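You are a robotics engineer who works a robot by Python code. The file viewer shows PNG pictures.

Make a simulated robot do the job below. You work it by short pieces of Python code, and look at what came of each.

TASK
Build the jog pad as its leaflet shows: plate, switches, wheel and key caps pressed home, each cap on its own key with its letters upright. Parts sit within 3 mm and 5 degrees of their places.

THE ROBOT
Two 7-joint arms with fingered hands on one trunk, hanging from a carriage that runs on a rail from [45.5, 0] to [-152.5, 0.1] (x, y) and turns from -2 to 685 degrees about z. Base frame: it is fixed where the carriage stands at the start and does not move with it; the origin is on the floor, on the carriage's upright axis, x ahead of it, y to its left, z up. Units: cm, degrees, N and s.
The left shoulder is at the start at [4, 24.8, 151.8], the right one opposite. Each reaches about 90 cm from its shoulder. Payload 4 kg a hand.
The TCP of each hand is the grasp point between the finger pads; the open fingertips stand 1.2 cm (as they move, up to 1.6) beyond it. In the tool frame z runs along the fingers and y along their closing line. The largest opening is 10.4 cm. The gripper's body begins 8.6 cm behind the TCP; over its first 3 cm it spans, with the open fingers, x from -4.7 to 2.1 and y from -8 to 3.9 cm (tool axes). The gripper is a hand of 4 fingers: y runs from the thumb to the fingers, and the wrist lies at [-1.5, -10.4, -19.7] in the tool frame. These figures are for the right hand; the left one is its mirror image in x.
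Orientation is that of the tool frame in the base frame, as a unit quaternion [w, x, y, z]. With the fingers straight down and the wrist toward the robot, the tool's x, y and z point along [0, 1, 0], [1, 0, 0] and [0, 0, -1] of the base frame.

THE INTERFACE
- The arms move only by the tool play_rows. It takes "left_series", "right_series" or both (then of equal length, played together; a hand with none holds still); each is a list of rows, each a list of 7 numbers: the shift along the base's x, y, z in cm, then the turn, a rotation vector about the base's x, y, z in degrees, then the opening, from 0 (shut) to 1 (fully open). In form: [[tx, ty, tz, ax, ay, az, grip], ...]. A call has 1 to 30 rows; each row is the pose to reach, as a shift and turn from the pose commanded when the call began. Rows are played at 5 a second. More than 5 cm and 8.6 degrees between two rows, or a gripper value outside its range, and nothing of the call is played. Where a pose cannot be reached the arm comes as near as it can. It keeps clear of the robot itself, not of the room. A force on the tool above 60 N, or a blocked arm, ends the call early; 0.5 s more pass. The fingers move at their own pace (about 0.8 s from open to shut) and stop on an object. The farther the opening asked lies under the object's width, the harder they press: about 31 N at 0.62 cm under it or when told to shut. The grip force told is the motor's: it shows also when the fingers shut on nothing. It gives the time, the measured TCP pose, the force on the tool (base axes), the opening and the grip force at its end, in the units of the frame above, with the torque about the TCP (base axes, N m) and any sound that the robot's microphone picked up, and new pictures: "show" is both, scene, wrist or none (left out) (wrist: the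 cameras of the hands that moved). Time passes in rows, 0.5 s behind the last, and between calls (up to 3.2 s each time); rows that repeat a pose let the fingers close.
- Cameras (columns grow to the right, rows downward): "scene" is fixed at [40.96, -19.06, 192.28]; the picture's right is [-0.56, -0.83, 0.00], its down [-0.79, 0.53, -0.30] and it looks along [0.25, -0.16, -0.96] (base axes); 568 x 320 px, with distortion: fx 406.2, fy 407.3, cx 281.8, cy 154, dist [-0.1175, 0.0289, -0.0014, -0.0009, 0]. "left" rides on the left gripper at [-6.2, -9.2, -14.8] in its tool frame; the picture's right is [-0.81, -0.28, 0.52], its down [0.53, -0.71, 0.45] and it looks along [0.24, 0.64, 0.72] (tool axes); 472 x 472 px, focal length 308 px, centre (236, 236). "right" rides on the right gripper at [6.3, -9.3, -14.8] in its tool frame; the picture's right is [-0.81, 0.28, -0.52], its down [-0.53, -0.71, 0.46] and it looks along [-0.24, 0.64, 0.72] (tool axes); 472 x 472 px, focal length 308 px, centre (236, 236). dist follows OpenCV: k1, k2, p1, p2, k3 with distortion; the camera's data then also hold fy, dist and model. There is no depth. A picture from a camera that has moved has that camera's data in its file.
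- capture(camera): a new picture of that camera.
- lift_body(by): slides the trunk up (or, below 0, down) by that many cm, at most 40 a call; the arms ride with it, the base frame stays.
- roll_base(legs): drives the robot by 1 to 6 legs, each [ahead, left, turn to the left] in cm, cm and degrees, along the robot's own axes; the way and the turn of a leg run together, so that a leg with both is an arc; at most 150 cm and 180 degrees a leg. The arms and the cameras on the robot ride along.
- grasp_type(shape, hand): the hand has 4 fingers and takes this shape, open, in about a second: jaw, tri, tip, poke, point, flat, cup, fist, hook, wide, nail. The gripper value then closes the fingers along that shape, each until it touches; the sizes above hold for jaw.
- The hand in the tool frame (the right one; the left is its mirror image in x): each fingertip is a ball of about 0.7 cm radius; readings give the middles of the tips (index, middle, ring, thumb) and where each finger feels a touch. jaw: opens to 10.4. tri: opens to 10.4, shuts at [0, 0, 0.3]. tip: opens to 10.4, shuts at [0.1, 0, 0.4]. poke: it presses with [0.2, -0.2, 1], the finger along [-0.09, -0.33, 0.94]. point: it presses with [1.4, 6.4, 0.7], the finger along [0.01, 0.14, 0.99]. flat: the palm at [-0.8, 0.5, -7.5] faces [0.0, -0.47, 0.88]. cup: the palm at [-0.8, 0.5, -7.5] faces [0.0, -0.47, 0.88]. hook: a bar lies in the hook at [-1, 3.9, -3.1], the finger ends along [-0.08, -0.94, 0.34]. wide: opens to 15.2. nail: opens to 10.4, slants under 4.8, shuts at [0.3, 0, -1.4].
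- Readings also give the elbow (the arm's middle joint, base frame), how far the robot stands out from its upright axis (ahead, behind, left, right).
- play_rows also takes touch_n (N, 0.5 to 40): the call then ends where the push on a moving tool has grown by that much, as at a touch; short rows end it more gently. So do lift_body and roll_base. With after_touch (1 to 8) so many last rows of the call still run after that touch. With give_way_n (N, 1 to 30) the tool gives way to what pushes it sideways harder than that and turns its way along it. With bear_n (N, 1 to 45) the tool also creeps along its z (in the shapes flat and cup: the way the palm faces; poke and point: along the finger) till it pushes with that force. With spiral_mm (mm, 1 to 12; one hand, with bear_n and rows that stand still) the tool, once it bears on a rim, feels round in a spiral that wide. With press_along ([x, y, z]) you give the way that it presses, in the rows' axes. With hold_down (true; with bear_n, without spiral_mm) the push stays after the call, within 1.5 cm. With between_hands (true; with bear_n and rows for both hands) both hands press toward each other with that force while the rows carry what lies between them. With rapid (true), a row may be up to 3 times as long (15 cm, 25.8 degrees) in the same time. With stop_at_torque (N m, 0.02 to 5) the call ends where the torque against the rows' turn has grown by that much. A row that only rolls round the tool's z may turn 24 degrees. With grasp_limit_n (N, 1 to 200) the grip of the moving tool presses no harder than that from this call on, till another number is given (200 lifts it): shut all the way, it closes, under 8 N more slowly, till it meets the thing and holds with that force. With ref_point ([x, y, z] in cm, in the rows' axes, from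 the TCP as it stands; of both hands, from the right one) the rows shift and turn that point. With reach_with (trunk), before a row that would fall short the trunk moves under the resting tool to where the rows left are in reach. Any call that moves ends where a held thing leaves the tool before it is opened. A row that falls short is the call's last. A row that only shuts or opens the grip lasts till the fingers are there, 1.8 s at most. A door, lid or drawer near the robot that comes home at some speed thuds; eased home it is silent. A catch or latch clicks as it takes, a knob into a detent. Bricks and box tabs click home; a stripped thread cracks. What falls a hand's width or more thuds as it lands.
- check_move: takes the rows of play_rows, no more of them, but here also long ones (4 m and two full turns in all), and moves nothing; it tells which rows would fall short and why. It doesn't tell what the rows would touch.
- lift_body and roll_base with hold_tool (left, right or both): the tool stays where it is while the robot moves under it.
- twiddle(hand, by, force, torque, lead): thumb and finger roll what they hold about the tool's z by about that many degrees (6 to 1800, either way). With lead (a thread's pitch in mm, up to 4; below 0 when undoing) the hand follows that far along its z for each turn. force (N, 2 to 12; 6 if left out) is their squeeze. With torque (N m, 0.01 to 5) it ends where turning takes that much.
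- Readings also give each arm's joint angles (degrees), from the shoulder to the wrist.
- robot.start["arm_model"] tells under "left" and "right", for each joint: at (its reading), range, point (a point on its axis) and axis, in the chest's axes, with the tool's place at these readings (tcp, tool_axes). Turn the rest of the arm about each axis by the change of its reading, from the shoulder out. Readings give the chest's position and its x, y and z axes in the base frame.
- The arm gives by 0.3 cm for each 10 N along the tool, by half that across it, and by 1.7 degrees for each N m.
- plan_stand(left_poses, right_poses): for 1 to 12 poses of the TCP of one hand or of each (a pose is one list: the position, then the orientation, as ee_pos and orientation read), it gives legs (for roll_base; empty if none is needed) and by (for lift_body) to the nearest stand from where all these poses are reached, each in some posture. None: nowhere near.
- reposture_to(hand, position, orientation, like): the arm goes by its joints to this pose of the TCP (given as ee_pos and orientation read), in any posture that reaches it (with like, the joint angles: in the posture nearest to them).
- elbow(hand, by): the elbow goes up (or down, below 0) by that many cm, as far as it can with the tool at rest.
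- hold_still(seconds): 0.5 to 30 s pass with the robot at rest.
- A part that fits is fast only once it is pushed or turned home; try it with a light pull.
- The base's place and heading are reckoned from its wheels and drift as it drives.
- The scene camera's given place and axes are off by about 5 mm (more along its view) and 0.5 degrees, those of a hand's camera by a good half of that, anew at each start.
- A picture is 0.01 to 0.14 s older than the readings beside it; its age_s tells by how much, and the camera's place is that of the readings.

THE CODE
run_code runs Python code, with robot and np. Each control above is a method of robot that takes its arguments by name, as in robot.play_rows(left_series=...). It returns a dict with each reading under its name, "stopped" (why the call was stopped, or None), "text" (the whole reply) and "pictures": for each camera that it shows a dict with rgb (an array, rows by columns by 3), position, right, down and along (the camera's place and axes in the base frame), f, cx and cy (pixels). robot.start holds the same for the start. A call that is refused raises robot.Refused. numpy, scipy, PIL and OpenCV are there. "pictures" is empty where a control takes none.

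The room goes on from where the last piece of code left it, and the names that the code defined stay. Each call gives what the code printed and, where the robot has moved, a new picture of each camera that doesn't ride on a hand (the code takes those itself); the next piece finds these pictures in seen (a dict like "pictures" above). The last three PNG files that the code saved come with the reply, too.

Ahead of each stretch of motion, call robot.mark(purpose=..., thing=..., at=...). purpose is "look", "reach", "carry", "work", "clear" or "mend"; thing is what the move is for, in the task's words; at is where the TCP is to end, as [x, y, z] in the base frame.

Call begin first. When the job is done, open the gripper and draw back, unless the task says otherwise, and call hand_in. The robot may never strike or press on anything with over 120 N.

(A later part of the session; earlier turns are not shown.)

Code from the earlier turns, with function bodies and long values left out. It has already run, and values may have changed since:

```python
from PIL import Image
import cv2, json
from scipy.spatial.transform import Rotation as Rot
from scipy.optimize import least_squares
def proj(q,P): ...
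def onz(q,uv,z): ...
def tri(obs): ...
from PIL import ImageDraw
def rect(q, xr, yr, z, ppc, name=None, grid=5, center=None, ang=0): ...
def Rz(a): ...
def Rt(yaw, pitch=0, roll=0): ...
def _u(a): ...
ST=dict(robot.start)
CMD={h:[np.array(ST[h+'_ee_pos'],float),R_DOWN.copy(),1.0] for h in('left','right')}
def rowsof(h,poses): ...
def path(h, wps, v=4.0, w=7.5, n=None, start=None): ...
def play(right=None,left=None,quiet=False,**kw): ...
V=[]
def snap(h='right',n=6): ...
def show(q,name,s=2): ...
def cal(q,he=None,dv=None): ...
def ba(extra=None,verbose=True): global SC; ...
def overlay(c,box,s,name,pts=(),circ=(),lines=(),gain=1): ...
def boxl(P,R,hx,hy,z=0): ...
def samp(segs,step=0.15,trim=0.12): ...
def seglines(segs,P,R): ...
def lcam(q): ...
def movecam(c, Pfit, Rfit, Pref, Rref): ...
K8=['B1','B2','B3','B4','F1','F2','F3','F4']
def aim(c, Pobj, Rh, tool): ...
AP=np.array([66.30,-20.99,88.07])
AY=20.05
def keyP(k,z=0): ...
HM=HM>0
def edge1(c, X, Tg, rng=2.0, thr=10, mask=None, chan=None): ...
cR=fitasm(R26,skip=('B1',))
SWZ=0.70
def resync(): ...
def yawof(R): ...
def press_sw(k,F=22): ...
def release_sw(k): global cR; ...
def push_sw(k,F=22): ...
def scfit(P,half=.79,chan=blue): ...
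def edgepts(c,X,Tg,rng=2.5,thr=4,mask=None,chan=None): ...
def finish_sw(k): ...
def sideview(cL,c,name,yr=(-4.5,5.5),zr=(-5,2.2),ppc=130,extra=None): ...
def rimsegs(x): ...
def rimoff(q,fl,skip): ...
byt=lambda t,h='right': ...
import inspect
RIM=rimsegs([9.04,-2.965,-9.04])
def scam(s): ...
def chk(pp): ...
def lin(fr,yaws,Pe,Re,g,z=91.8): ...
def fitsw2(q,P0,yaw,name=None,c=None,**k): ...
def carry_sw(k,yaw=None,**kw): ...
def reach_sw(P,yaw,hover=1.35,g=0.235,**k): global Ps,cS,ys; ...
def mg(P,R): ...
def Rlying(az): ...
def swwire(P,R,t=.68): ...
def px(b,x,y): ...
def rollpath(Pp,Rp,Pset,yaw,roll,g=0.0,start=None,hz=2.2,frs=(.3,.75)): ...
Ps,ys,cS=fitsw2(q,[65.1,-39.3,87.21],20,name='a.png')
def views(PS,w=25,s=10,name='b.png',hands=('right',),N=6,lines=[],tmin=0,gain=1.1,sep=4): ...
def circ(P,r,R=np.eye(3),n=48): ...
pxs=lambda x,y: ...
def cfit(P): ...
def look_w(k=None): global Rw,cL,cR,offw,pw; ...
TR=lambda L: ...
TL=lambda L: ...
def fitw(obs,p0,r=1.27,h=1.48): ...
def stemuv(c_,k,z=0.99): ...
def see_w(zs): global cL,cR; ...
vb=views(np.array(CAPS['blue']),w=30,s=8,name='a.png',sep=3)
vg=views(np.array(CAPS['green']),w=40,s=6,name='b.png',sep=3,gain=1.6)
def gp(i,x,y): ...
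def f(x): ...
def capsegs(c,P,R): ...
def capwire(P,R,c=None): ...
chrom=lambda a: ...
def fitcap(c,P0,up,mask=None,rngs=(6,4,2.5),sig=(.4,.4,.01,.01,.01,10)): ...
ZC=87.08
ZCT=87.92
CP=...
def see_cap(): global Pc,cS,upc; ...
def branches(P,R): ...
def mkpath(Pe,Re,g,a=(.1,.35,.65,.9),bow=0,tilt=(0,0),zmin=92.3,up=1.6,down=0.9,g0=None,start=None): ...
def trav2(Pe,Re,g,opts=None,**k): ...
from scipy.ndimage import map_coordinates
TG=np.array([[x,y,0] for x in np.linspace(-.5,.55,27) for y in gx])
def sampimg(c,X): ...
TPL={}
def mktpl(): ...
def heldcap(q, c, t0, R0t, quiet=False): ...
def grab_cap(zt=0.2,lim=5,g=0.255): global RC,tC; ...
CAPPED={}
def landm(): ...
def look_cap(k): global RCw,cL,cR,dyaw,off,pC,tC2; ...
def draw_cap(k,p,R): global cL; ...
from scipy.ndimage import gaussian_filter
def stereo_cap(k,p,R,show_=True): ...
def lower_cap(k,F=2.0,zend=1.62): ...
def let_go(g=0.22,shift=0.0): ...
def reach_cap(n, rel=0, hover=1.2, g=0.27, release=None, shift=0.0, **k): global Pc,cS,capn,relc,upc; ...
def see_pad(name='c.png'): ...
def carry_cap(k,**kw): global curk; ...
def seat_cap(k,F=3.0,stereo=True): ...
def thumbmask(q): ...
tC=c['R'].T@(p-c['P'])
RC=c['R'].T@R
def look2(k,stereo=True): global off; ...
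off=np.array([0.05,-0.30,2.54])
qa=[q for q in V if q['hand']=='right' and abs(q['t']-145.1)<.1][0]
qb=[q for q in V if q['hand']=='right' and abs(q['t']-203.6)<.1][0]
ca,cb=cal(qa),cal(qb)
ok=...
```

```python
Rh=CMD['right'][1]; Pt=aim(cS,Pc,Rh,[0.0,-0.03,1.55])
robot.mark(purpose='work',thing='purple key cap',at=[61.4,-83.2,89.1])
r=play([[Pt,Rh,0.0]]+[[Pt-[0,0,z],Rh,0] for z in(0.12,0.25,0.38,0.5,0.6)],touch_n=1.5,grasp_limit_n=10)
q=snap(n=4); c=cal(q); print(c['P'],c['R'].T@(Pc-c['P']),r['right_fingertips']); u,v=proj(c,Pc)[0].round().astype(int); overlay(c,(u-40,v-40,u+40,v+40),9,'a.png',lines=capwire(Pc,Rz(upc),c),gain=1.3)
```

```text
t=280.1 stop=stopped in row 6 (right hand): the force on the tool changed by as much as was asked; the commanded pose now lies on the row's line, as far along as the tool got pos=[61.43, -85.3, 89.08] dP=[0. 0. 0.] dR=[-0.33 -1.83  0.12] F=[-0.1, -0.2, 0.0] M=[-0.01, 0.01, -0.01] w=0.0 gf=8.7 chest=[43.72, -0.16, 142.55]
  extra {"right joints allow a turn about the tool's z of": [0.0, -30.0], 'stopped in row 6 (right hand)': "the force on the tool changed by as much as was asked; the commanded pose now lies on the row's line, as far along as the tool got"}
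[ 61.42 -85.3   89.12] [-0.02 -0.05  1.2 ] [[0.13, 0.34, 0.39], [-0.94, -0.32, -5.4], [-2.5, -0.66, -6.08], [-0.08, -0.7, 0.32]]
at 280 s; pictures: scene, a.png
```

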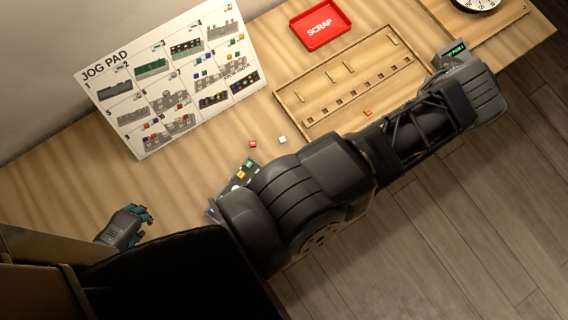

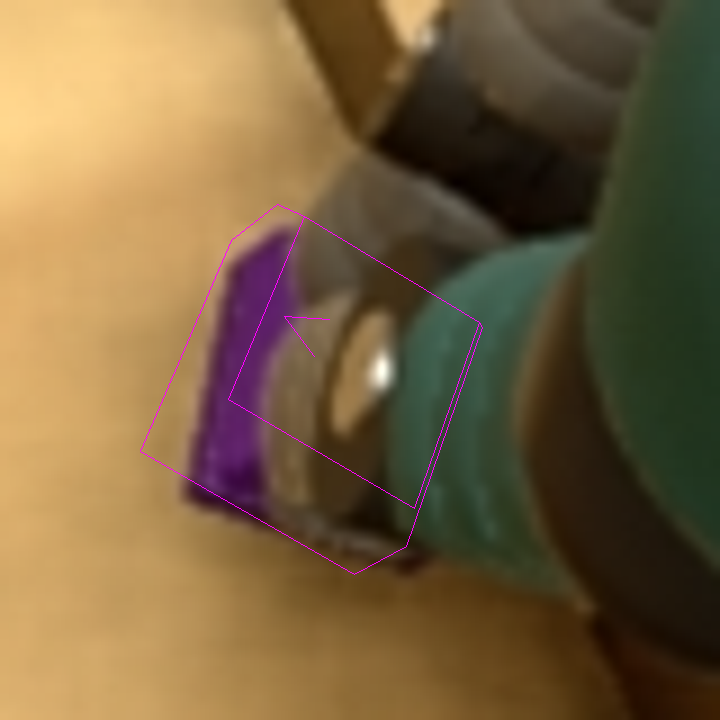

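```python
P=CMD['right'][0].copy(); Rh=CMD['right'][1]
r=play([[P+[0,y,0],Rh,0] for y in(0,0,0.2,0.6,1.1,1.6,2.0,2.2)],bear_n=2.5)
resync(); P=CMD['right'][0].copy()
q=snap(n=4); c=cal(q); Pg=Pc+[0,2.2,0]; u,v=proj(c,Pg)[0].round().astype(int); overlay(c,(u-40,v-40,u+40,v+40),9,'a.png',lines=capwire(Pg,Rz(upc),c),gain=1.3); print(c['P'])
```

```text
t=282.1 stop=None pos=[61.43, -83.1, 89.16] dP=[0. 0. 0.] dR=[-0.44 -1.87  0.12] F=[-0.1, 0.3, 2.1] M=[0.02, -0.01, 0.01] w=0.0 gf=10.6 chest=[43.72, -0.18, 142.55]
  extra {"right joints allow a turn about the tool's z of": [0.0, -40.0]}
[ 61.51 -83.09  89.11]
at 282 s; pictures: scene, a.png
```

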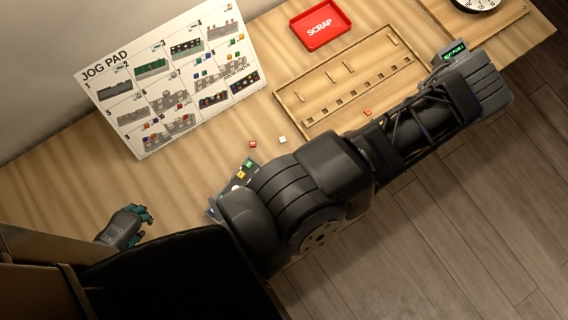

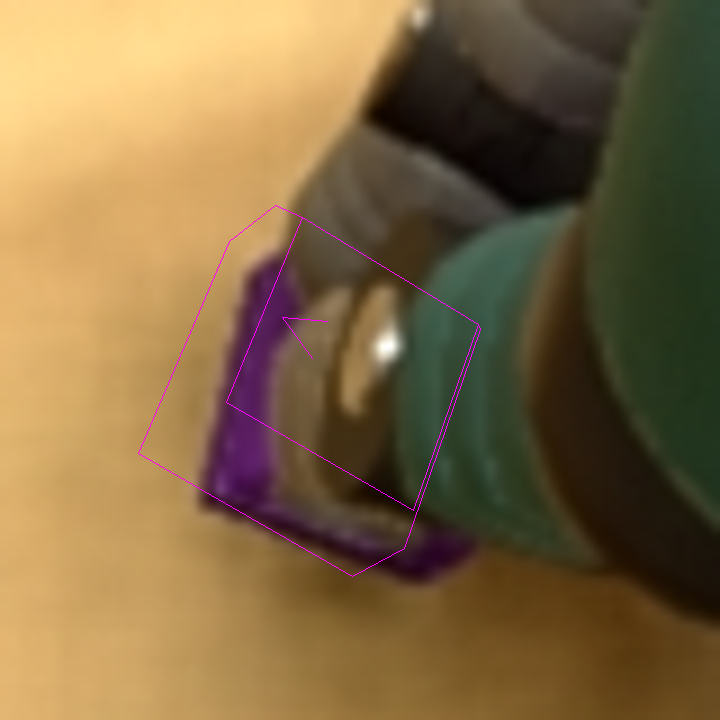

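```python
P=CMD['right'][0].copy(); Rh=CMD['right'][1]; R2=Rt(-41,1); P2=np.array([61.15,-83.1,89.55])
robot.mark(purpose='reach',thing='purple key cap',at=[61.1,-83.1,88.15])
r=play([[P+[0,0,.5],Rh,0.0],[P2+[0.1,0,.15],Rt(-45,1),0.14],[P2,R2,0.27],[P2,R2,0.27]])
CP['purple']=(np.array([61.07,-83.12,ZCT]),50.0); q=see_cap()
```

```text
t=283.4 stop=None pos=[61.1, -83.0, 89.4] dP=[-0.05  0.1  -0.15] dR=[-0.23 -1.69  0.02] F=[-0.2, -0.4, -0.4] M=[-0.01, 0.0, 0.02] w=2.74 gf=0.0 chest=[43.72, -0.15, 142.55]
  extra {"right joints allow a turn about the tool's z of": [10.0, -30.0]}
purple [ 61.1  -83.31  87.92] 48.0 (25, 44, 0.16) tool [-0.31  0.18  1.46] hand yaw -40.9
at 283 s; pictures: scene, a.png
```

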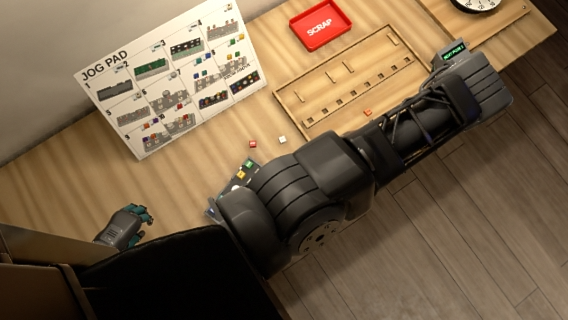

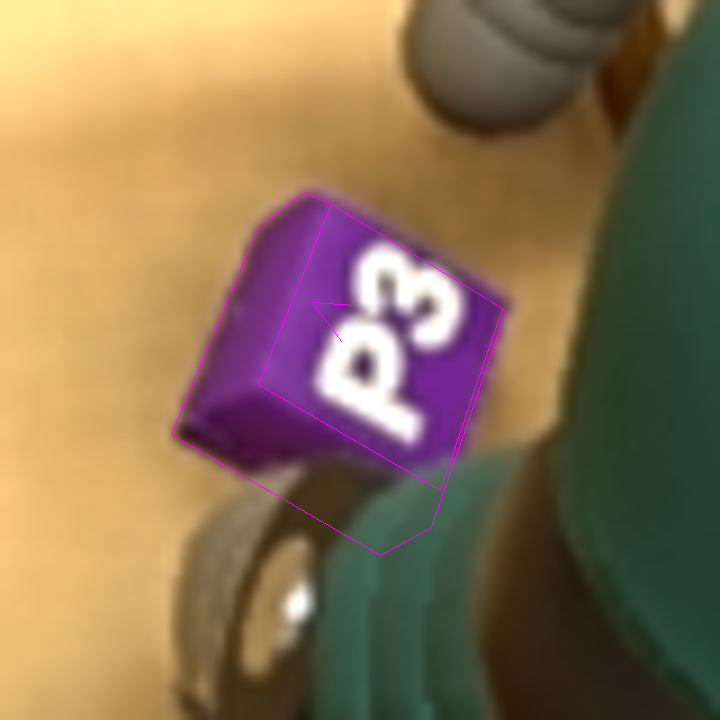

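```python
def rectcap(c,P,up,ppc=150,h=1.1):
    g=np.linspace(h,-h,int(2*h*ppc)); X=np.array(np.meshgrid(g,g,indexing='ij')).reshape(2,-1).T
    a,_=sampimg(c,P+np.c_[X,0*X[:,0]]@Rz(up).T); im=Image.fromarray((a*1.2).clip(0,255).astype(np.uint8).reshape(len(g),len(g),3)); d=ImageDraw.Draw(im); m=len(g)/2
    d.rectangle([m-.74*ppc,m-.74*ppc,m+.74*ppc,m+.74*ppc],outline=(0,255,255)); d.line([m,0,m,2*m],fill=(0,255,255)); d.line([0,m,2*m,m],fill=(0,255,255)); return im
im=Image.new('RGB',(330*4,660))
L=[(230.8,[81.35,-34.42,ZC],37.6),(241.6,[63.38,-52.13,ZCT],-7.7),(253.2,[77.72,-39.84,ZC],34.6),(264.8,[59.03,-34.58,ZC],-78.5),(278.1,[61.4,-85.27,ZCT],39),(283.4,Pc,upc)]
for i,(t,P,up) in enumerate(L):
    qq=[x for x in V if x['hand']=='right' and abs(x['t']-t)<.12][-1]; im.paste(rectcap(cal(qq),np.array(P),up),(330*(i%4),330*(i//4)))
im.paste(rectcap(vg[1][5],CP['green'][0],-78.3),(660,330)); im.paste(rectcap(vb[0][5],np.array([81.51,-34.28,ZC]),37.9),(990,330))
im.save('a.png')
```

```text
at 283 s; pictures: a.png
```

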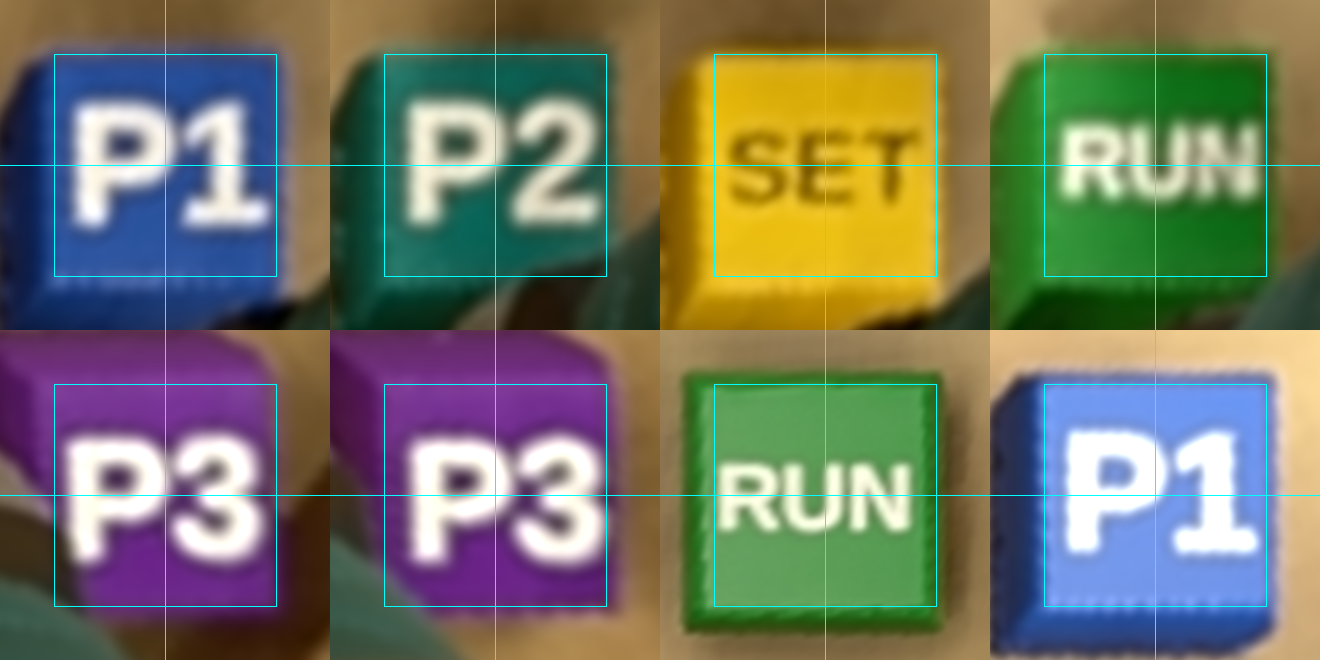

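```python
def textcentre(c,P,up,sign=1):
    g=np.linspace(-.9,.9,145); X=np.array(np.meshgrid(g,g,indexing='ij')).reshape(2,-1).T
    a,_=sampimg(c,P+np.c_[X,0*X[:,0]]@Rz(up).T); a=a.reshape(145,145,3); inner=(np.abs(g)<.55)[:,None]&(np.abs(g)<.6)[None]
    ch=a.min(2) if sign>0 else -a.sum(2)/gaussian_filter(cv2.dilate(a.sum(2).astype(np.float32),np.ones((15,15),np.uint8)),6)
    lo,hi=np.percentile(ch[inner],[25,97]); m=(ch>lo+.55*(hi-lo))&((np.abs(g)<.56)[:,None]&(np.abs(g)<.745)[None] if sign>0 else (np.abs(g)<.5)[:,None]&(np.abs(g)<.7)[None])
    n,lab,st,_=cv2.connectedComponentsWithStats(m.astype(np.uint8)); keep=[i for i in range(1,n) if st[i,4]>60]; m=np.isin(lab,keep)
    xs=g[m.any(1)]; ys=g[m.any(0)]; d=np.array([(xs.min()+xs.max())/2,(ys.min()+ys.max())/2,0]); print('text box %.2f x %.2f centre'%(np.ptp(xs),np.ptp(ys)),d[:2])
    return P+Rz(up)@d
DARK={'yellow','orange','white'}
def tplfrom(c,P,up):
    a,uv=sampimg(c,P+TG@Rz(up).T); d=np.linalg.svd(a-a.mean(0),full_matrices=False)[2][0]; return (a@d,d)
for n,(t,P,up) in zip(('blue','teal','yellow','green'),L):
    qq=[x for x in V if x['hand']=='right' and abs(x['t']-t)<.12][-1]; c_=cal(qq); TPL[n]=tplfrom(c_,textcentre(c_,np.array(P),up,-1 if n in DARK else 1),up)
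def mktpl():
    global Pc
    Pc=textcentre(cS,Pc,upc,-1 if capn in DARK else 1); TPL[capn]=tplfrom(cS,Pc,upc)
ok=grab_cap(zt=0.2)
```

```text
text box 0.80 x 1.26 centre [ 0.   -0.04]
text box 0.81 x 1.26 centre [ 0.02 -0.06]
text box 0.46 x 1.24 centre [-0.02  0.01]
text box 0.48 x 1.30 centre [ 0.03 -0.02]
text box 0.81 x 1.26 centre [-0.03 -0.08]
t=285.6 stop=None pos=[61.07, -83.51, 88.2] dP=[-0.09  0.07 -0.09] dR=[-0.2  -1.79  0.14] F=[0.1, -0.4, 0.7] M=[0.0, -0.01, 0.01] w=1.34 gf=4.6 chest=[43.72, -0.16, 142.55]
  extra {'right_touch': [[0.04, 0.88, 0.48], None, None, [-0.01, -0.89, 0.51]], "right joints allow a turn about the tool's z of": [10.0, -30.0]}
expected [ 0.08 -0.1   0.28] [-0.02, 1.36, 0.4] [0.08, -1.38, 0.32]
held [0.05 0.1  0.28] dyaw 0.3 unexplained 0.01 n 551
ok True
at 286 s; pictures: scene, a.png
```

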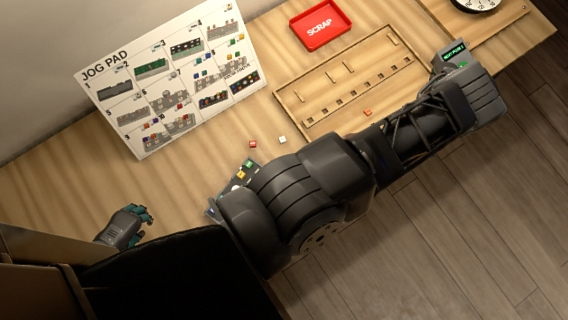

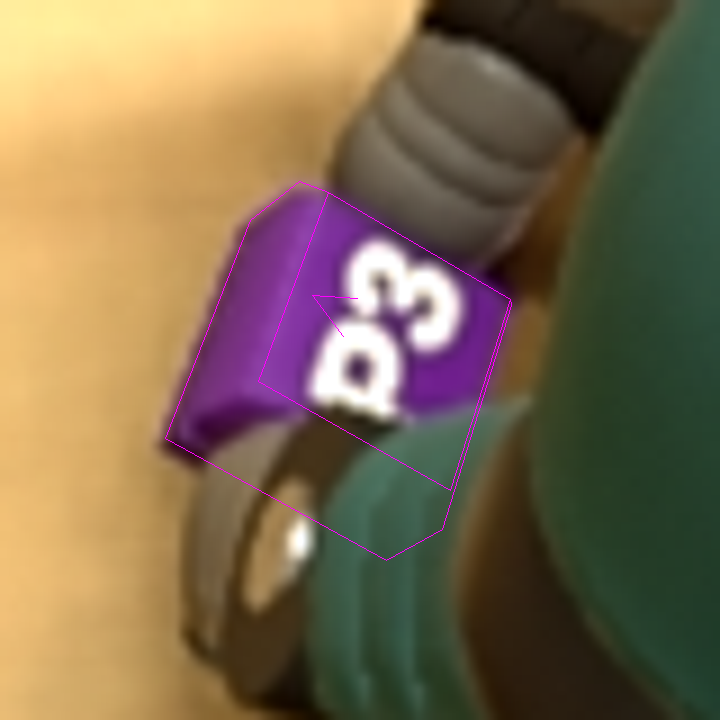

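```python
curk='F1'; k='F1'
def cap_target(k):
    Rh=Rt(AY+relc,1); yc=Rh@RC; dy=(np.degrees(np.arctan2(yc[1,0],yc[0,0]))-AY+180)%360-180; Rh=Rz(-np.clip(dy,-8,8))@Rh
    return keyP(k,2.6)-Rh@(tC+[0.06,-0.09,-0.15]),Rh
P,Rh=cap_target('F1'); print(P,yawof(Rh),CMD['left'][0],CMD['left'][2],ST['left_joint angles'])
Lp,LR,Lg=CMD['left']; best=None
for kw in [dict(),dict(bow=-3),dict(bow=3),dict(a=(.15,.55,.85,.98)),dict(a=(.02,.15,.45,.85)),dict(tilt=(6,0)),dict(tilt=(0,-6)),dict(tilt=(-6,0)),dict(tilt=(0,6))]:
    pp=mkpath(P,Rh,0.0,up=2.0,down=0.9,**kw); n=len(pp)
    lp=path('left',[(Lp+[-6,20,6],LR,Lg)],n=int(n*.6)); lp=lp+[lp[-1]]*(n-len(lp))
    t=robot.check_move(right_series=rowsof('right',pp),left_series=rowsof('left',lp))['text']; print(kw,n,t[:330])
    if 'fall short' not in t: best=(pp,lp); break
```

```text
[ 62.17 -14.62  90.8 ] -70.20750639706192 [68.91  2.13 97.77] 0.15 [33.7, 53.0, -95.9, 132.8, -6.4, -40.2, 49.6]
{} 20 left hand would fall short: row 8, 9, 10, 11, 12, 13, 14, 15, 16, 17, 18, 19, 20 (row 8: joint 4 at its end (1 is at the shoulder); short by 2.2 cm and 0.0 degrees; the last pose is in reach with the trunk moved by 5.0 cm; with reach_with the robot looks for a place from which the rows are in reach)
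right hand would fall short: 
{'bow': -3} 20 left hand would fall short: row 8, 9, 10, 11, 12, 13, 14, 15, 16, 17, 18, 19, 20 (row 8: joint 4 at its end (1 is at the shoulder); short by 2.2 cm and 0.0 degrees; the last pose is in reach with the trunk moved by 5.0 cm; with reach_with the robot looks for a place from which the rows are in reach)
right hand would fall short: 
{'bow': 3} 20 left hand would fall short: row 8, 9, 10, 11, 12, 13, 14, 15, 16, 17, 18, 19, 20 (row 8: joint 4 at its end (1 is at the shoulder); short by 2.2 cm and 0.0 degrees; the last pose is in reach with the trunk moved by 5.0 cm; with reach_with the robot looks for a place from which the rows are in reach)
right hand would fall short: 
{'a': (0.15, 0.55, 0.85, 0.98)} 20 left hand would fall short: row 8, 9, 10, 11, 12, 13, 14, 15, 16, 17, 18, 19, 20 (row 8: joint 4 at its end (1 is at the shoulder); short by 2.2 cm and 0.0 degrees; the last pose is in reach with the trunk moved by 5.0 cm; with reach_with the robot looks for a place from which the rows are in reach)
right hand would fall short: 
{'a': (0.02, 0.15, 0.45, 0.85)} 20 left hand would fall short: row 8, 9, 10, 11, 12, 13, 14, 15, 16, 17, 18, 19, 20 (row 8: joint 4 at its end (1 is at the shoulder); short by 2.2 cm and 0.0 degrees; the last pose is in reach with the trunk moved by 5.0 cm; with reach_with the robot looks for a place from which the rows are in reach)
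right hand would fall short: 
{'tilt': (6, 0)} 20 left hand would fall short: row 8, 9, 10, 11, 12, 13, 14, 15, 16, 17, 18, 19, 20 (row 8: joint 4 at its end (1 is at the shoulder); short by 2.2 cm and 0.0 degrees; the last pose is in reach with the trunk moved by 5.0 cm; with reach_with the robot looks for a place from which the rows are in reach)
right hand would fall short: 
{'tilt': (0, -6)} 20 left hand would fall short: row 8, 9, 10, 11, 12, 13, 14, 15, 16, 17, 18, 19, 20 (row 8: joint 4 at its end (1 is at the shoulder); short by 2.2 cm and 0.0 degrees; the last pose is in reach with the trunk moved by 5.0 cm; with reach_with the robot looks for a place from which the rows are in reach)
left fingertips at the last p
{'tilt': (-6, 0)} 20 left hand would fall short: row 8, 9, 10, 11, 12, 13, 14, 15, 16, 17, 18, 19, 20 (row 8: joint 4 at its end (1 is at the shoulder); short by 2.2 cm and 0.0 degrees; the last pose is in reach with the trunk moved by 5.0 cm; with reach_with the robot looks for a place from which the rows are in reach)
right hand would fall short: 
{'tilt': (0, 6)} 20 left hand would fall short: row 8, 9, 10, 11, 12, 13, 14, 15, 16, 17, 18, 19, 20 (row 8: joint 4 at its end (1 is at the shoulder); short by 2.2 cm and 0.0 degrees; the last pose is in reach with the trunk moved by 5.0 cm; with reach_with the robot looks for a place from which the rows are in reach)
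right hand would fall short:
at 286 s; pictures: scene
```

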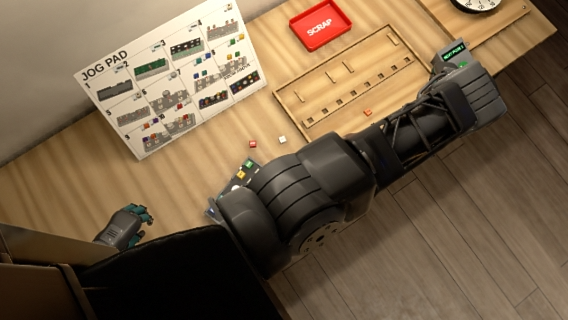

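```python
res={}
for i,kw in enumerate([dict(),dict(tilt=(0,-6)),dict(tilt=(0,-10)),dict(tilt=(0,-4)),dict(bow=5),dict(bow=3,tilt=(0,-5)),dict(a=(.3,.9,1,1)),dict(a=(.3,.9,1,1),tilt=(0,-6))]):
    pp=mkpath(P,Rh,0.0,up=2.0,down=0.9,**kw); n=len(pp)
    lp=path('left',[(Lp+[2,20,0],LR,Lg)],n=int(n*.6)); lp=lp+[lp[-1]]*(n-len(lp))
    t=robot.check_move(right_series=rowsof('right',pp),left_series=rowsof('left',lp))['text']; print(i,kw,n,[x[:260] for x in t.split('\n') if 'fingertips' not in x]); res[i]=(pp,lp)
for b in branches(P,Rh): print(b)
```

```text
0 {} 20 ['right hand would fall short: row 10, 11, 12, 13, 14, 15, 16, 17, 18, 19, 20 (row 10: joint 5 at its end (1 is at the shoulder); short by 3.1 cm and 2.0 degrees; another posture of the arm reaches the last pose; with reach_with the robot looks for a place from ']
1 {'tilt': (0, -6)} 20 ['every row is in reach']
2 {'tilt': (0, -10)} 20 ['every row is in reach']
3 {'tilt': (0, -4)} 20 ['right hand would fall short: row 11, 12 (row 11: joint 5 at its end (1 is at the shoulder); short by 0.7 cm and 0.0 degrees; another posture of the arm reaches the last pose; with reach_with the robot looks for a place from which the rows are in reach)']
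4 {'bow': 5} 20 ['every row is in reach']
5 {'bow': 3, 'tilt': (0, -5)} 20 ['every row is in reach']
6 {'a': (0.3, 0.9, 1, 1)} 20 ['right hand would fall short: row 7, 8, 9, 10, 11, 12, 13, 14, 15, 16, 17, 18, 19, 20 (row 7: joint 1, 5 at its end (1 is at the shoulder); short by 2.1 cm and 2.0 degrees; another posture of the arm reaches the last pose; with reach_with the robot looks for a ']
7 {'a': (0.3, 0.9, 1, 1), 'tilt': (0, -6)} 20 ['right hand would fall short: row 8, 9, 10, 11, 12, 13, 14, 15, 16, 17, 18, 19, 20 (row 8: joint 5 at its end (1 is at the shoulder); short by 1.1 cm and 1.0 degrees; another posture of the arm reaches the last pose; with reach_with the robot looks for a place ']
(1, 8, [57, 21, -129, 121, -138, 107, 12], 'j1 -23..57')
(-1, 5, [-24, 21, -51, 121, -37, -110, 118], 'j1 -23..57')
at 286 s; pictures: scene
```

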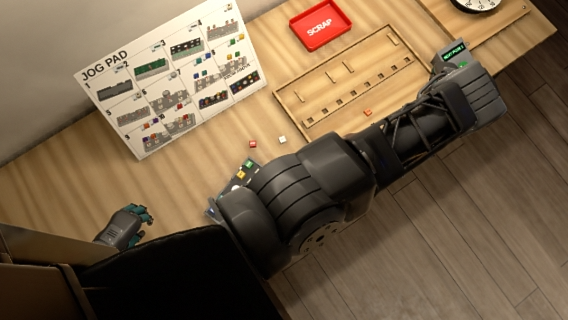

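```python
pp=mkpath(P,Rh,0.0,up=2.0,down=0.9,bow=4,tilt=(0,-5)); n=len(pp)
lp=path('left',[(Lp+[2,20,0],LR,Lg)],n=int(n*.6)); lp=lp+[lp[-1]]*(n-len(lp))
t=robot.check_move(right_series=rowsof('right',pp+[[P+[-.2,.2,-1],Rh,0]]),left_series=rowsof('left',lp+[lp[-1]]))['text']; print(t[:200])
if 'fall short' not in t:
    robot.mark(purpose='carry',thing='purple key cap',at=(P-[0,0,.65]).round(2).tolist())
    r=play(pp,lp); print(ST['right_joint angles'],ST['right_elbow'])
    q=snap(n=6); c=cal(q); pC,RCw=heldcap(q,c,tC,RC)
    ls=capwire(pC,RCw,c)+[boxl(keyP(j,1.99),Rz(AY),.74,.74) for j in CAPPED]+[boxl(keyP(j,SWZ),Rz(AY),.79,.79) for j in K8 if j not in CAPPED]+seglines(RIM,AP,Rz(AY))
    overlay(c,(60,130,330,400),4,'a.png',lines=ls,gain=1.4)
```

```text
every row is in reach
left fingertips at the last pose, as now bent (base frame): [[71.1, 20.4, 97.6], [72.5, 21.3, 97.6], [73.8, 22.2, 98.0], [69.9, 23.3, 97.0]]
right fingertips at the last pose, as
t=290.1 stop=None pos=[62.15, -14.45, 90.58] dP=[-0.02  0.17 -0.22] dR=[-0.88 -1.38  0.35] F=[-0.2, -0.5, 0.2] M=[0.01, 0.04, 0.0] w=1.32 gf=5.2 chest=[43.73, -0.15, 142.59]
  extra {'right_touch': [[0.02, 0.9, 0.6], None, None, [-0.05, -0.76, 0.43]], "left joints allow a turn about the tool's z of": [0.0, 0.0], "right joints allow a turn about the tool's z of": [40.0, -120.0]}
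t=290.1 stop=None pos=[70.83, 22.07, 97.69] dP=[-0.08 -0.06 -0.08] dR=[ 0.12 -0.21  0.12] F=[0.7, -0.7, 0.9] M=[0.0, 0.01, 0.02] w=1.42 gf=0.1 chest=[43.73, -0.15, 142.59]
  extra {'right_touch': [[0.02, 0.9, 0.6], None, None, [-0.05, -0.76, 0.43]], "left joints allow a turn about the tool's z of": [0.0, 0.0], "right joints allow a turn about the tool's z of": [40.0, -120.0]}
[-30.3, 15.6, -46.3, 120.7, 134.0, 104.5, -66.6] [33.66, -31.73, 114.04]
held [0.15 0.03 0.28] dyaw -0.1 unexplained 0.03 n 544
at 290 s; pictures: scene, a.png
```

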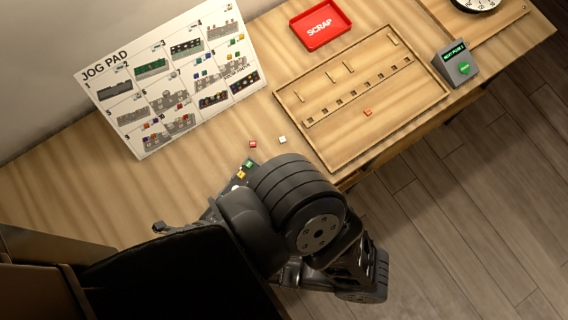

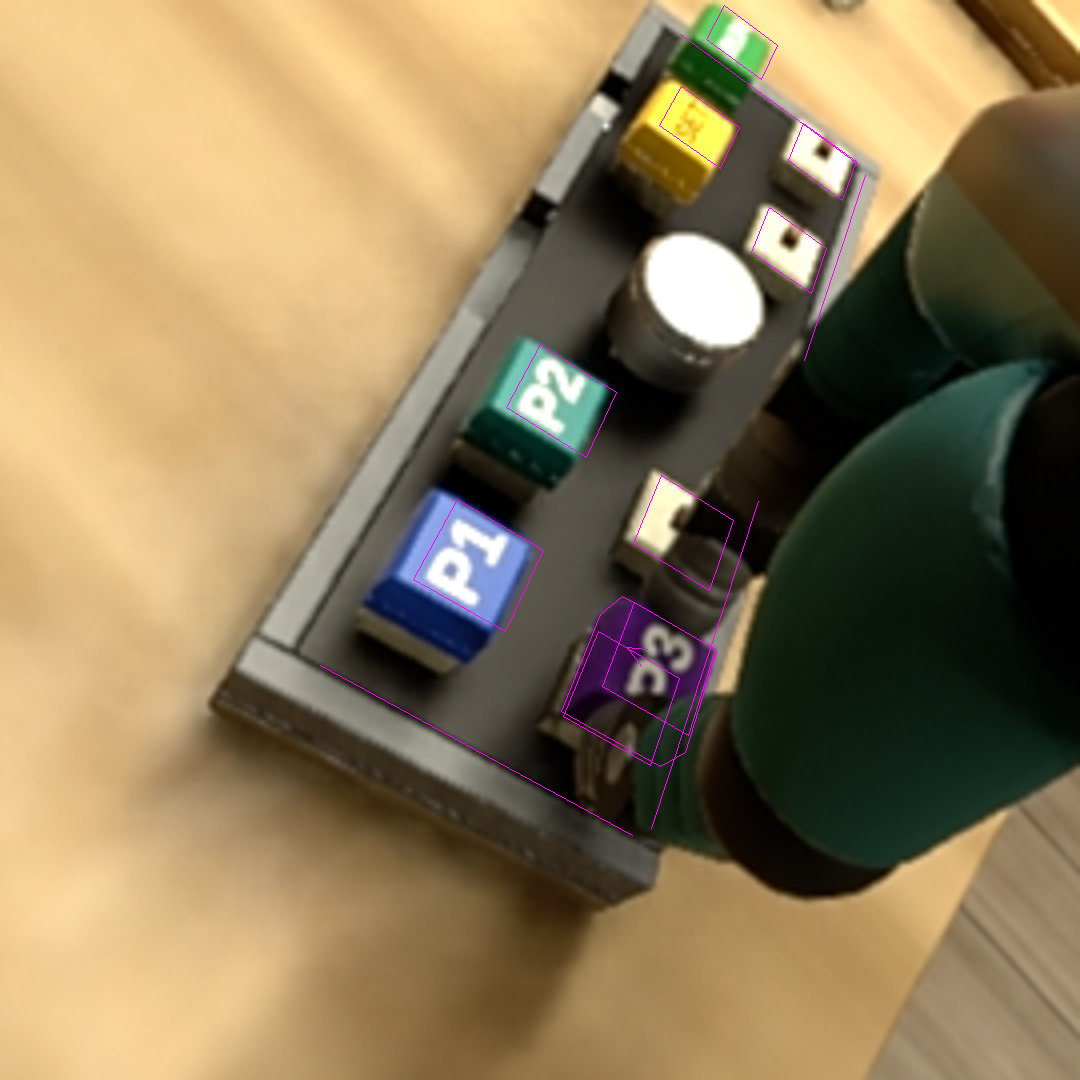

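```python
from scipy.ndimage import spline_filter
def findtext(c,name,P0,up,mask=None):
    T,d=TPL[name]; sp=spline_filter(c['f32']@d); Ts=gaussian_filter(T.reshape(27,31),0.7,mode='nearest').ravel()
    def res(x,w=None):
        uv=proj(c,P0+[x[0],x[1],0]+TG@Rz(up+x[2]).T)
        if w is None: w=np.ones(len(uv),bool) if mask is None else ~mask[uv[:,1].astype(int).clip(0,471),uv[:,0].astype(int).clip(0,471)]; w&=((uv>2)&(uv<469)).all(1)
        if w.sum()<350: return np.ones(5),w
        s=map_coordinates(sp,[uv[w,1]-.5,uv[w,0]-.5],order=3,prefilter=False); A_=np.c_[Ts[w],np.ones(w.sum()),TG[w,:2]]
        return (s-A_@np.linalg.lstsq(A_,s,rcond=None)[0])/s.std(),w
    b=min(((np.mean(res([a,b,0])[0]**2),a,b,0) for a in np.arange(-.36,.37,.06) for b in np.arange(-.36,.37,.06)))
    if b[0]>=1: return None,None,1
    w=res(b[1:])[1]; o=least_squares(lambda x:res(x,w)[0],b[1:],x_scale=[.05,.05,2]); return P0+[o.x[0],o.x[1],0],o.x[2],float(np.mean(o.fun**2))
ZTXT=1.97
def regcaps(q,verbose=True):
    c=cal(q); obs=[]; m=HM|thumbmask(q)
    for j,n in CAPPED.items():
        p,dy,e=findtext(c,n,keyP(j,ZTXT),AY,m)
        if e<0.25: obs.append((j,proj(c,p)[0]))
        if verbose and p is not None: print(' ',j,n,Rz(-AY)@(p-keyP(j,ZTXT)),'dyaw %.1f e %.2f'%(dy,e))
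    def fit(c,obs,edges=None):
        def f(x):
            R=Rot.from_rotvec(x[3:],degrees=True).as_matrix(); T=lambda X:AP+x[:3]+(X-AP)@R.T
            e=[((proj(c,T(keyP(j,ZTXT)[None]))[0]-uv)/.2) for j,uv in obs]
            if edges is not None:
                X,mm,nn=edges; ee=((proj(c,T(X))-mm)*nn).sum(1)/.35; e.append(np.sign(ee)*np.sqrt(np.log1p(ee*ee))*0.3)
            return np.r_[np.concatenate(e),x/[.25,.25,.06,.15,.15,.4]]
        o=least_squares(f,np.zeros(6),x_scale=[.1]*3+[.3]*3); return o.x,o.fun
    x,fv=fit(c,obs); X,T_=samp(landm())
    for rg in(1.5,1.0):
        R=Rot.from_rotvec(x[3:],degrees=True).as_matrix(); Xw=AP+X@Rz(AY).T
        mm,nn,ok,g=edge1(c,AP+x[:3]+(Xw-AP)@R.T,T_@(R@Rz(AY)).T,rg,3,m,None); x,fv=fit(c,obs,(Xw[ok],mm[ok],nn[ok]))
    print('reg',x,'text px',(fv[:2*len(obs)]*.2).round(2),'edges',ok.sum())
    return movecam(c,AP+x[:3],Rot.from_rotvec(x[3:],degrees=True).as_matrix()@Rz(AY),AP,Rz(AY))
def look3(k,q=None):
    global off,dyaw,cR,pC,RCw
    q=q or snap(n=6); cR=regcaps(q); pC,RCw=heldcap(q,cR,tC,RC); y=np.degrees(np.arctan2(RCw[1,0],RCw[0,0])); dyaw=(y-AY+180)%360-180
    dz=0.14+cal(q)['P'][2]-cR['P'][2]; rr=_u(cR['position']-pC); p2=pC+rr/rr[2]*dz; off=Rz(-AY)@(p2-keyP(k)); print('dz %.2f off'%dz,off,'dyaw %.1f'%dyaw)
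    ls=capwire(p2,RCw,cR)+[boxl(keyP(j,ZTXT),Rz(AY),.74,.74) for j in CAPPED]+[boxl(keyP(j,z),Rz(AY),.79,.79) for j in K8 if j not in CAPPED for z in(SWZ,.05)]+seglines(RIM,AP,Rz(AY))
    overlay(cR,(135,215,265,345),7,'a.png',lines=ls,gain=1.7)
look3('F1',q)
```

```text
B1 blue [0.2  0.01 0.  ] dyaw -0.2 e 0.04
  B2 teal [ 0.2 -0.   0. ] dyaw 0.6 e 0.03
  B3 yellow [0.19 0.   0.  ] dyaw -2.4 e 0.20
  B4 green [0.19 0.01 0.  ] dyaw -2.2 e 0.06
reg [ 0.18  0.1   0.03  0.06  0.02 -0.07] text px [-0.03  0.03  0.    0.11 -0.01 -0.02  0.04 -0.02] edges 46
held [0.15 0.03 0.28] dyaw -0.1 unexplained 0.03 n 544
dz 0.18 off [0.   0.22 2.43] dyaw 0.3
at 290 s; pictures: a.png
```

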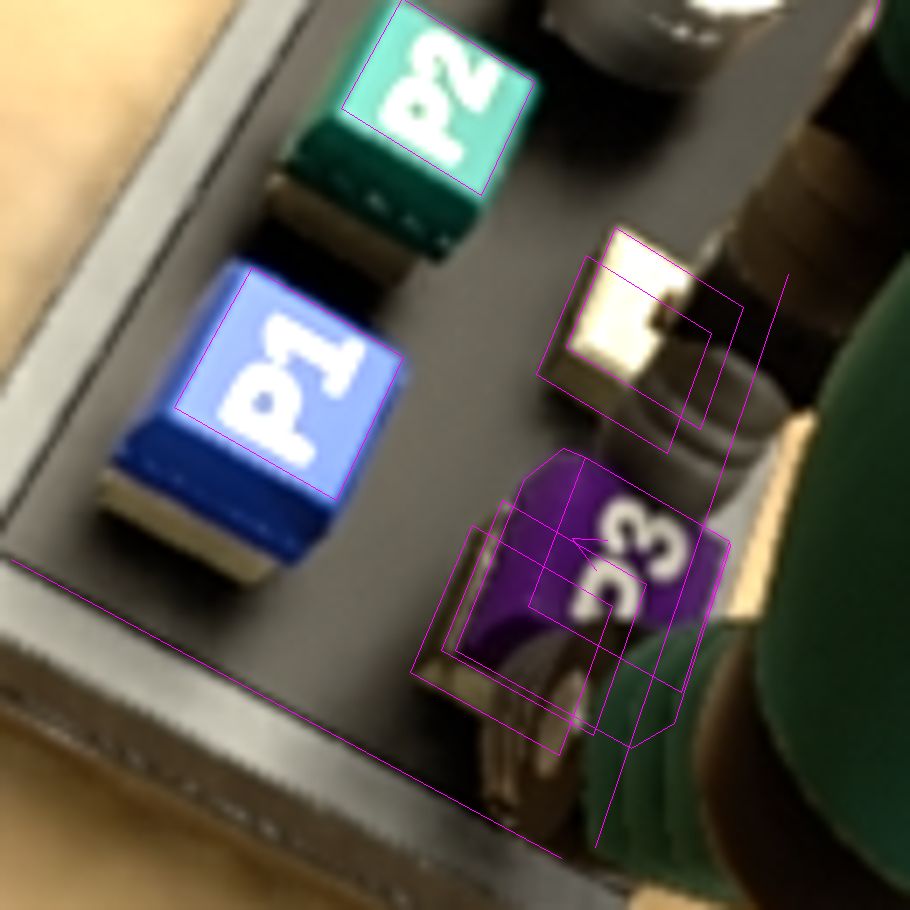

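```python
def seat3(k,F=3.0):
    robot.mark(purpose='work',thing=capn+' key cap',at=(CMD['right'][0]-[0,0,off[2]-1.95]).round(2).tolist())
    r=lower_cap(k,F=F,zend=1.6); ok='snap' in str(r.get('heard')); look3(k); print('snap',ok)
    if ok: CAPPED[k]=capn
    return ok
seat3('F1')
```

```text
t=291.9 stop=stopped in row 6 (right hand): the force on the tool changed by as much as was asked; the commanded pose now lies on the row's line, as far along as the tool got pos=[62.21, -14.72, 90.33] dP=[0. 0. 0.] dR=[-0.86 -1.48  0.16] F=[0.2, 1.0, 2.1] M=[0.01, -0.01, 0.03] w=1.34 gf=5.0 chest=[43.74, 0.01, 142.55]
  extra {'right_touch': [[-0.05, 0.92, 0.54], None, None, [-0.02, -0.87, 0.47]], "right joints allow a turn about the tool's z of": [40.0, -120.0], 'heard': 'snap', 'stopped in row 6 (right hand)': "the force on the tool changed by as much as was asked; the commanded pose now lies on the row's line, as far along as the tool got"}
  B1 blue [ 0.11 -0.08  0.  ] dyaw -0.1 e 0.04
  B2 teal [ 0.11 -0.09  0.  ] dyaw 0.4 e 0.03
  B3 yellow [ 0.11 -0.09  0.  ] dyaw -2.4 e 0.18
  B4 green [ 0.11 -0.09  0.  ] dyaw -1.5 e 0.05
reg [ 0.12 -0.    0.04  0.05  0.02 -0.01] text px [-0.04  0.03 -0.    0.1   0.04 -0.01 -0.01 -0.01] edges 41
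held [0.17 0.01 0.28] dyaw -0.6 unexplained 0.03 n 543
dz 0.18 off [0.03 0.07 2.09] dyaw -0.7
snap True
at 292 s; pictures: scene, a.png
```

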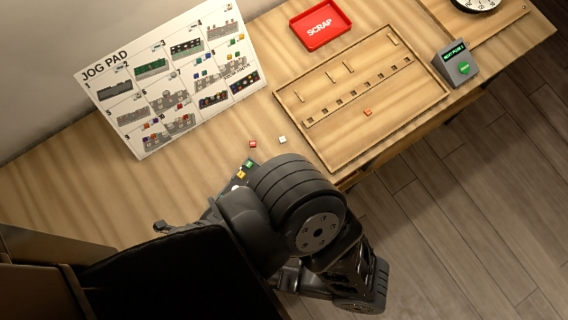

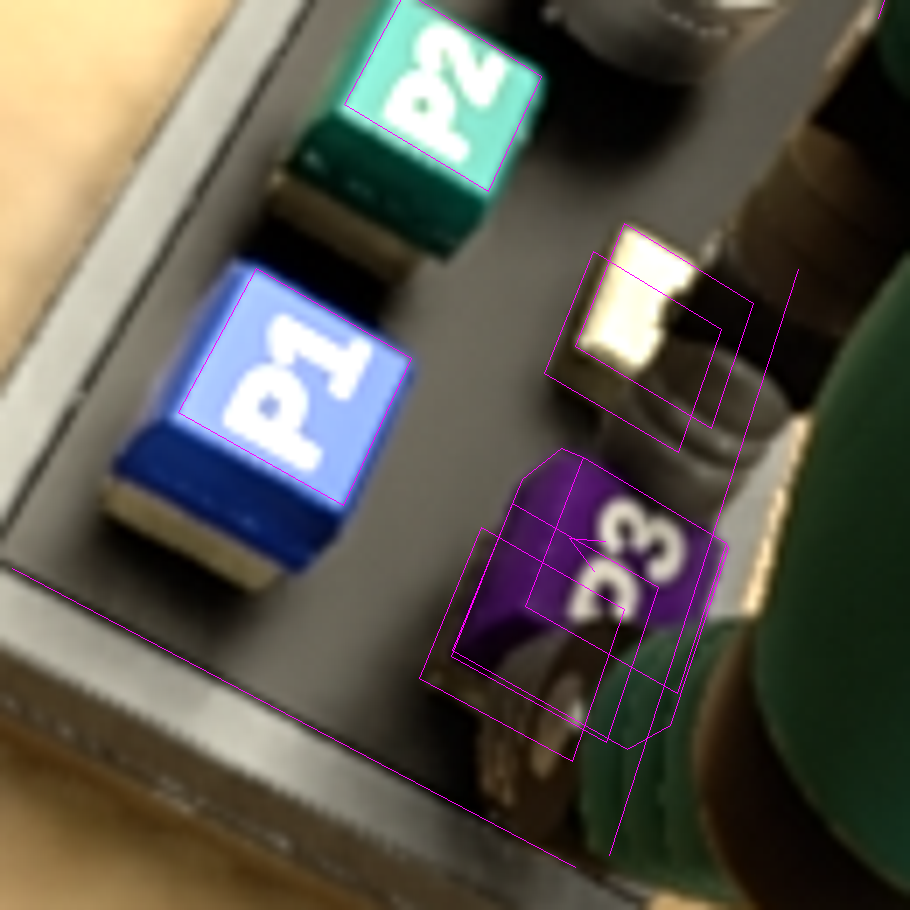

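```python
OPT=[dict(),dict(bow=-3),dict(bow=3),dict(tilt=(0,-6)),dict(bow=-4,tilt=(0,-5)),dict(a=(.15,.55,.85,.98)),dict(a=(.02,.15,.45,.85)),dict(tilt=(6,0)),dict(tilt=(-6,0)),dict(tilt=(0,6))]
try:
    pp=trav2(CP['orange'][0]+[0,0,1.3],Rt(-87,1),.27,zmin=92.3,opts=OPT); ok=True
except RuntimeError as e: print(e); ok=False
if ok: q=reach_cap('orange',rel=-90,hover=1.3,release=0.225,opts=OPT)
```

```text
path {'bow': 3} 15 rows
path {'bow': 3} 15 rows
t=293.0 stop=None pos=[62.11, -14.79, 90.34] dP=[-0.1  -0.07  0.01] dR=[-0.99 -1.39  0.16] F=[-0.6, 0.5, 0.3] M=[0.01, -0.04, -0.01] w=2.49 gf=0.2 chest=[43.74, 0.0, 142.55]
  extra {'left_mean force': [-0.08, -0.07, 0.01], 'right_mean force': [0.23, 0.15, 0.65], "right joints allow a turn about the tool's z of": [40.0, -120.0]}
path {'bow': 3} 15 rows
t=296.5 stop=None pos=[65.28, -63.47, 89.26] dP=[0.02 0.14 0.04] dR=[-1.08 -1.09  0.2 ] F=[-1.0, 0.1, -0.2] M=[-0.03, -0.02, 0.0] w=2.53 gf=0.0 chest=[43.75, 0.0, 142.52]
  extra {"right joints allow a turn about the tool's z of": [320.0, 0.0]}
[-6.2, -9.4, 60.7, 104.2, 164.0, 59.4, -149.8]
orange [ 65.41 -63.61  87.93] 3.8 (27, 44, 0.19) tool [0.01 0.19 1.31] hand yaw -86.6
at 296 s; pictures: scene, a.png
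```

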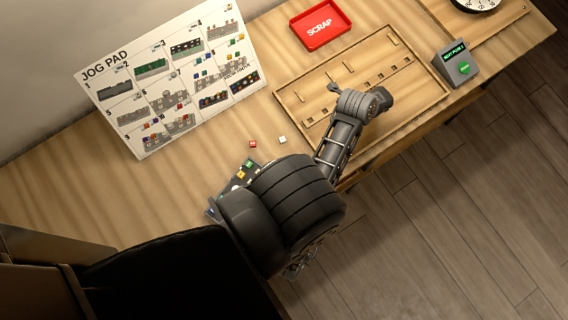

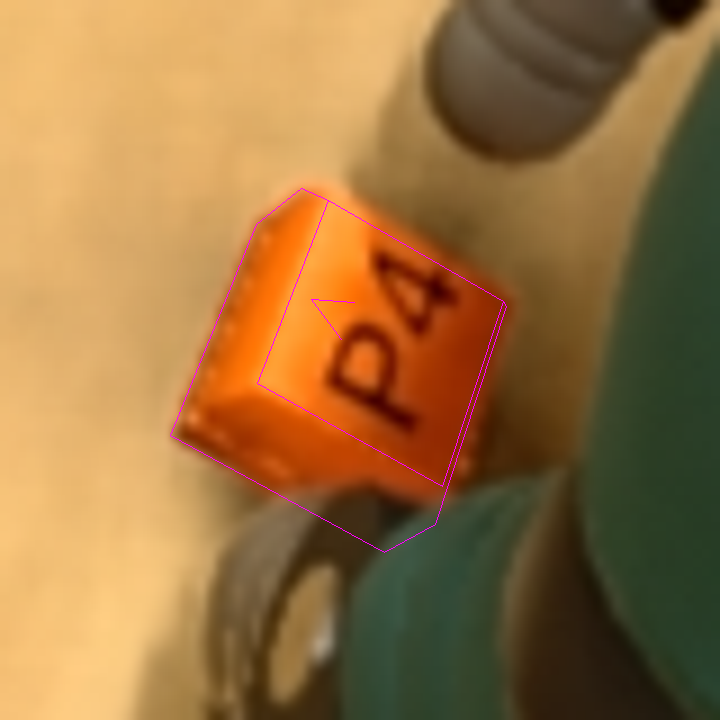

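```python
print(ST['right_elbow'])
Pt_=textcentre(cS,Pc,upc,-1); im=Image.new('RGB',(660,330)); im.paste(rectcap(cS,Pc,upc),(0,0)); im.paste(rectcap(cS,Pt_,upc),(330,0)); im.save('a.png')
Rh=Rz(upc+relc-yawof(cS['R']))@CMD['right'][1]; P=aim(cS,Pt_,Rh,[0.04,-0.05,.2]); print(chk([[P,Rh,.25]]))
def tplfrom(c,P,up):
    a,uv=sampimg(c,P+TG@Rz(up).T); B=np.c_[np.ones(len(a)),TG[:,:2],TG[:,:2]**2]
    if capn in DARK:
        s=a.sum(1).reshape(27,31).astype(np.float32); bg=gaussian_filter(cv2.morphologyEx(s,cv2.MORPH_CLOSE,np.ones((9,9),np.uint8)),2,mode='nearest'); T=(s/bg).ravel()
        return (T*100,np.ones(3)/3**.5)
    d=np.linalg.svd(a-a.mean(0),full_matrices=False)[2][0]; return (a@d,d)
T,d=tplfrom(cS,Pt_,upc); Image.fromarray((T.reshape(27,31)[::-1,::-1]*2).clip(0,255).astype(np.uint8)).resize((310,270),Image.BICUBIC).save('b.png')
```

```text
[45.84, -22.3, 110.2]
text box 0.70 x 1.19 centre [-0.05 -0.09]
every row is in reach
at 296 s; pictures: scene, a.png, b.png
```

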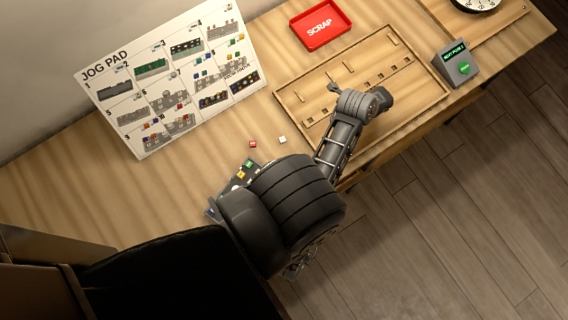

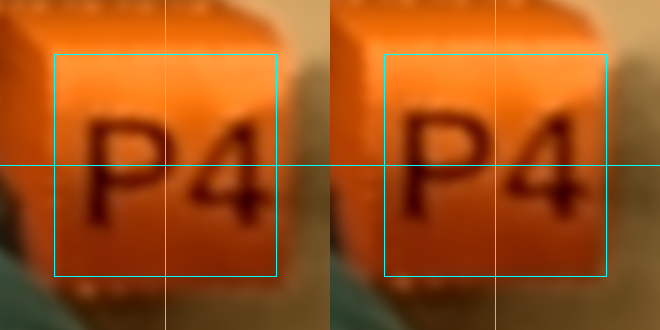

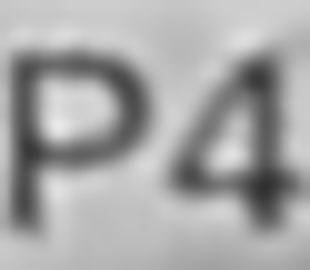

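```python
def timg(c,d):
    if d is not None: return c['f32']@d
    s=c['f32'].sum(2).astype(np.float32)+5; return 100*s/gaussian_filter(cv2.morphologyEx(s,cv2.MORPH_CLOSE,np.ones((6,6),np.uint8),anchor=(3,3)) if False else cv2.morphologyEx(s,cv2.MORPH_CLOSE,np.ones((7,7),np.uint8)),1.0).astype(float)
def tplfrom(c,P,up):
    a,uv=sampimg(c,P+TG@Rz(up).T)
    if capn in DARK: return (map_coordinates(timg(c,None),[uv[:,1],uv[:,0]],order=3),None)
    d=np.linalg.svd(a-a.mean(0),full_matrices=False)[2][0]; return (a@d,d)
SRC={n:inspect.getsource(globals()[n]) for n in('heldcap','findtext')}
for n in SRC: exec(SRC[n].replace("c['f32']@d","timg(c,d)"))
OPTB=[dict(),dict(bow=-3),dict(bow=3),dict(tilt=(0,-6)),dict(bow=4,tilt=(0,-5))]+OPT[5:]
if grab_cap(zt=0.2):
    carry_cap('F2',opts=OPTB); look3('F2')
```

```text
text box 0.70 x 1.19 centre [-0.05 -0.09]
t=297.9 stop=None pos=[65.4, -64.12, 88.09] dP=[ 0.17 -0.16 -0.03] dR=[-1.42 -1.22 -0.04] F=[-0.8, -0.9, 4.3] M=[-0.1, -0.03, -0.02] w=0.76 gf=3.1 chest=[43.87, -0.17, 142.49]
  extra {'right_touch': [[0.19, 1.38, 1.01], None, None, [0.0, -0.99, 0.45]], "right joints allow a turn about the tool's z of": [320.0, 0.0]}
expected [-0.05 -0.35  0.28] [0.01, 1.43, 0.57] [-0.07, -1.62, 0.32]
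held [ 0.05 -0.01  0.28] dyaw -0.4 unexplained 0.04 n 698
ok True
Traceback (most recent call last):
  File "code154", line 12, in <module>
    carry_cap('F2',opts=OPTB); look3('F2')
    ~~~~~~~~~^^^^^^^^^^^^^^^^
  File "code129", line 11, in carry_cap
    kw.setdefault('up',2.0); r=play(trav2(P,Rh,0.0,down=0.9,**kw)); print(ST['right_joint angles']); return r
                                    ~~~~~^^^^^^^^^^^^^^^^^^^^^^^^
  File "code123", line 5, in trav2
    raise RuntimeError(t)
RuntimeError: right hand would fall short: row 4 (row 4: the arm would meet the robot's body; short by 3.0 cm and 1.0 degrees; another posture of the arm reaches the last pose; with reach_with the robot looks for a place from which the rows are in reach)
at 298 s; pictures: scene, a.png
```

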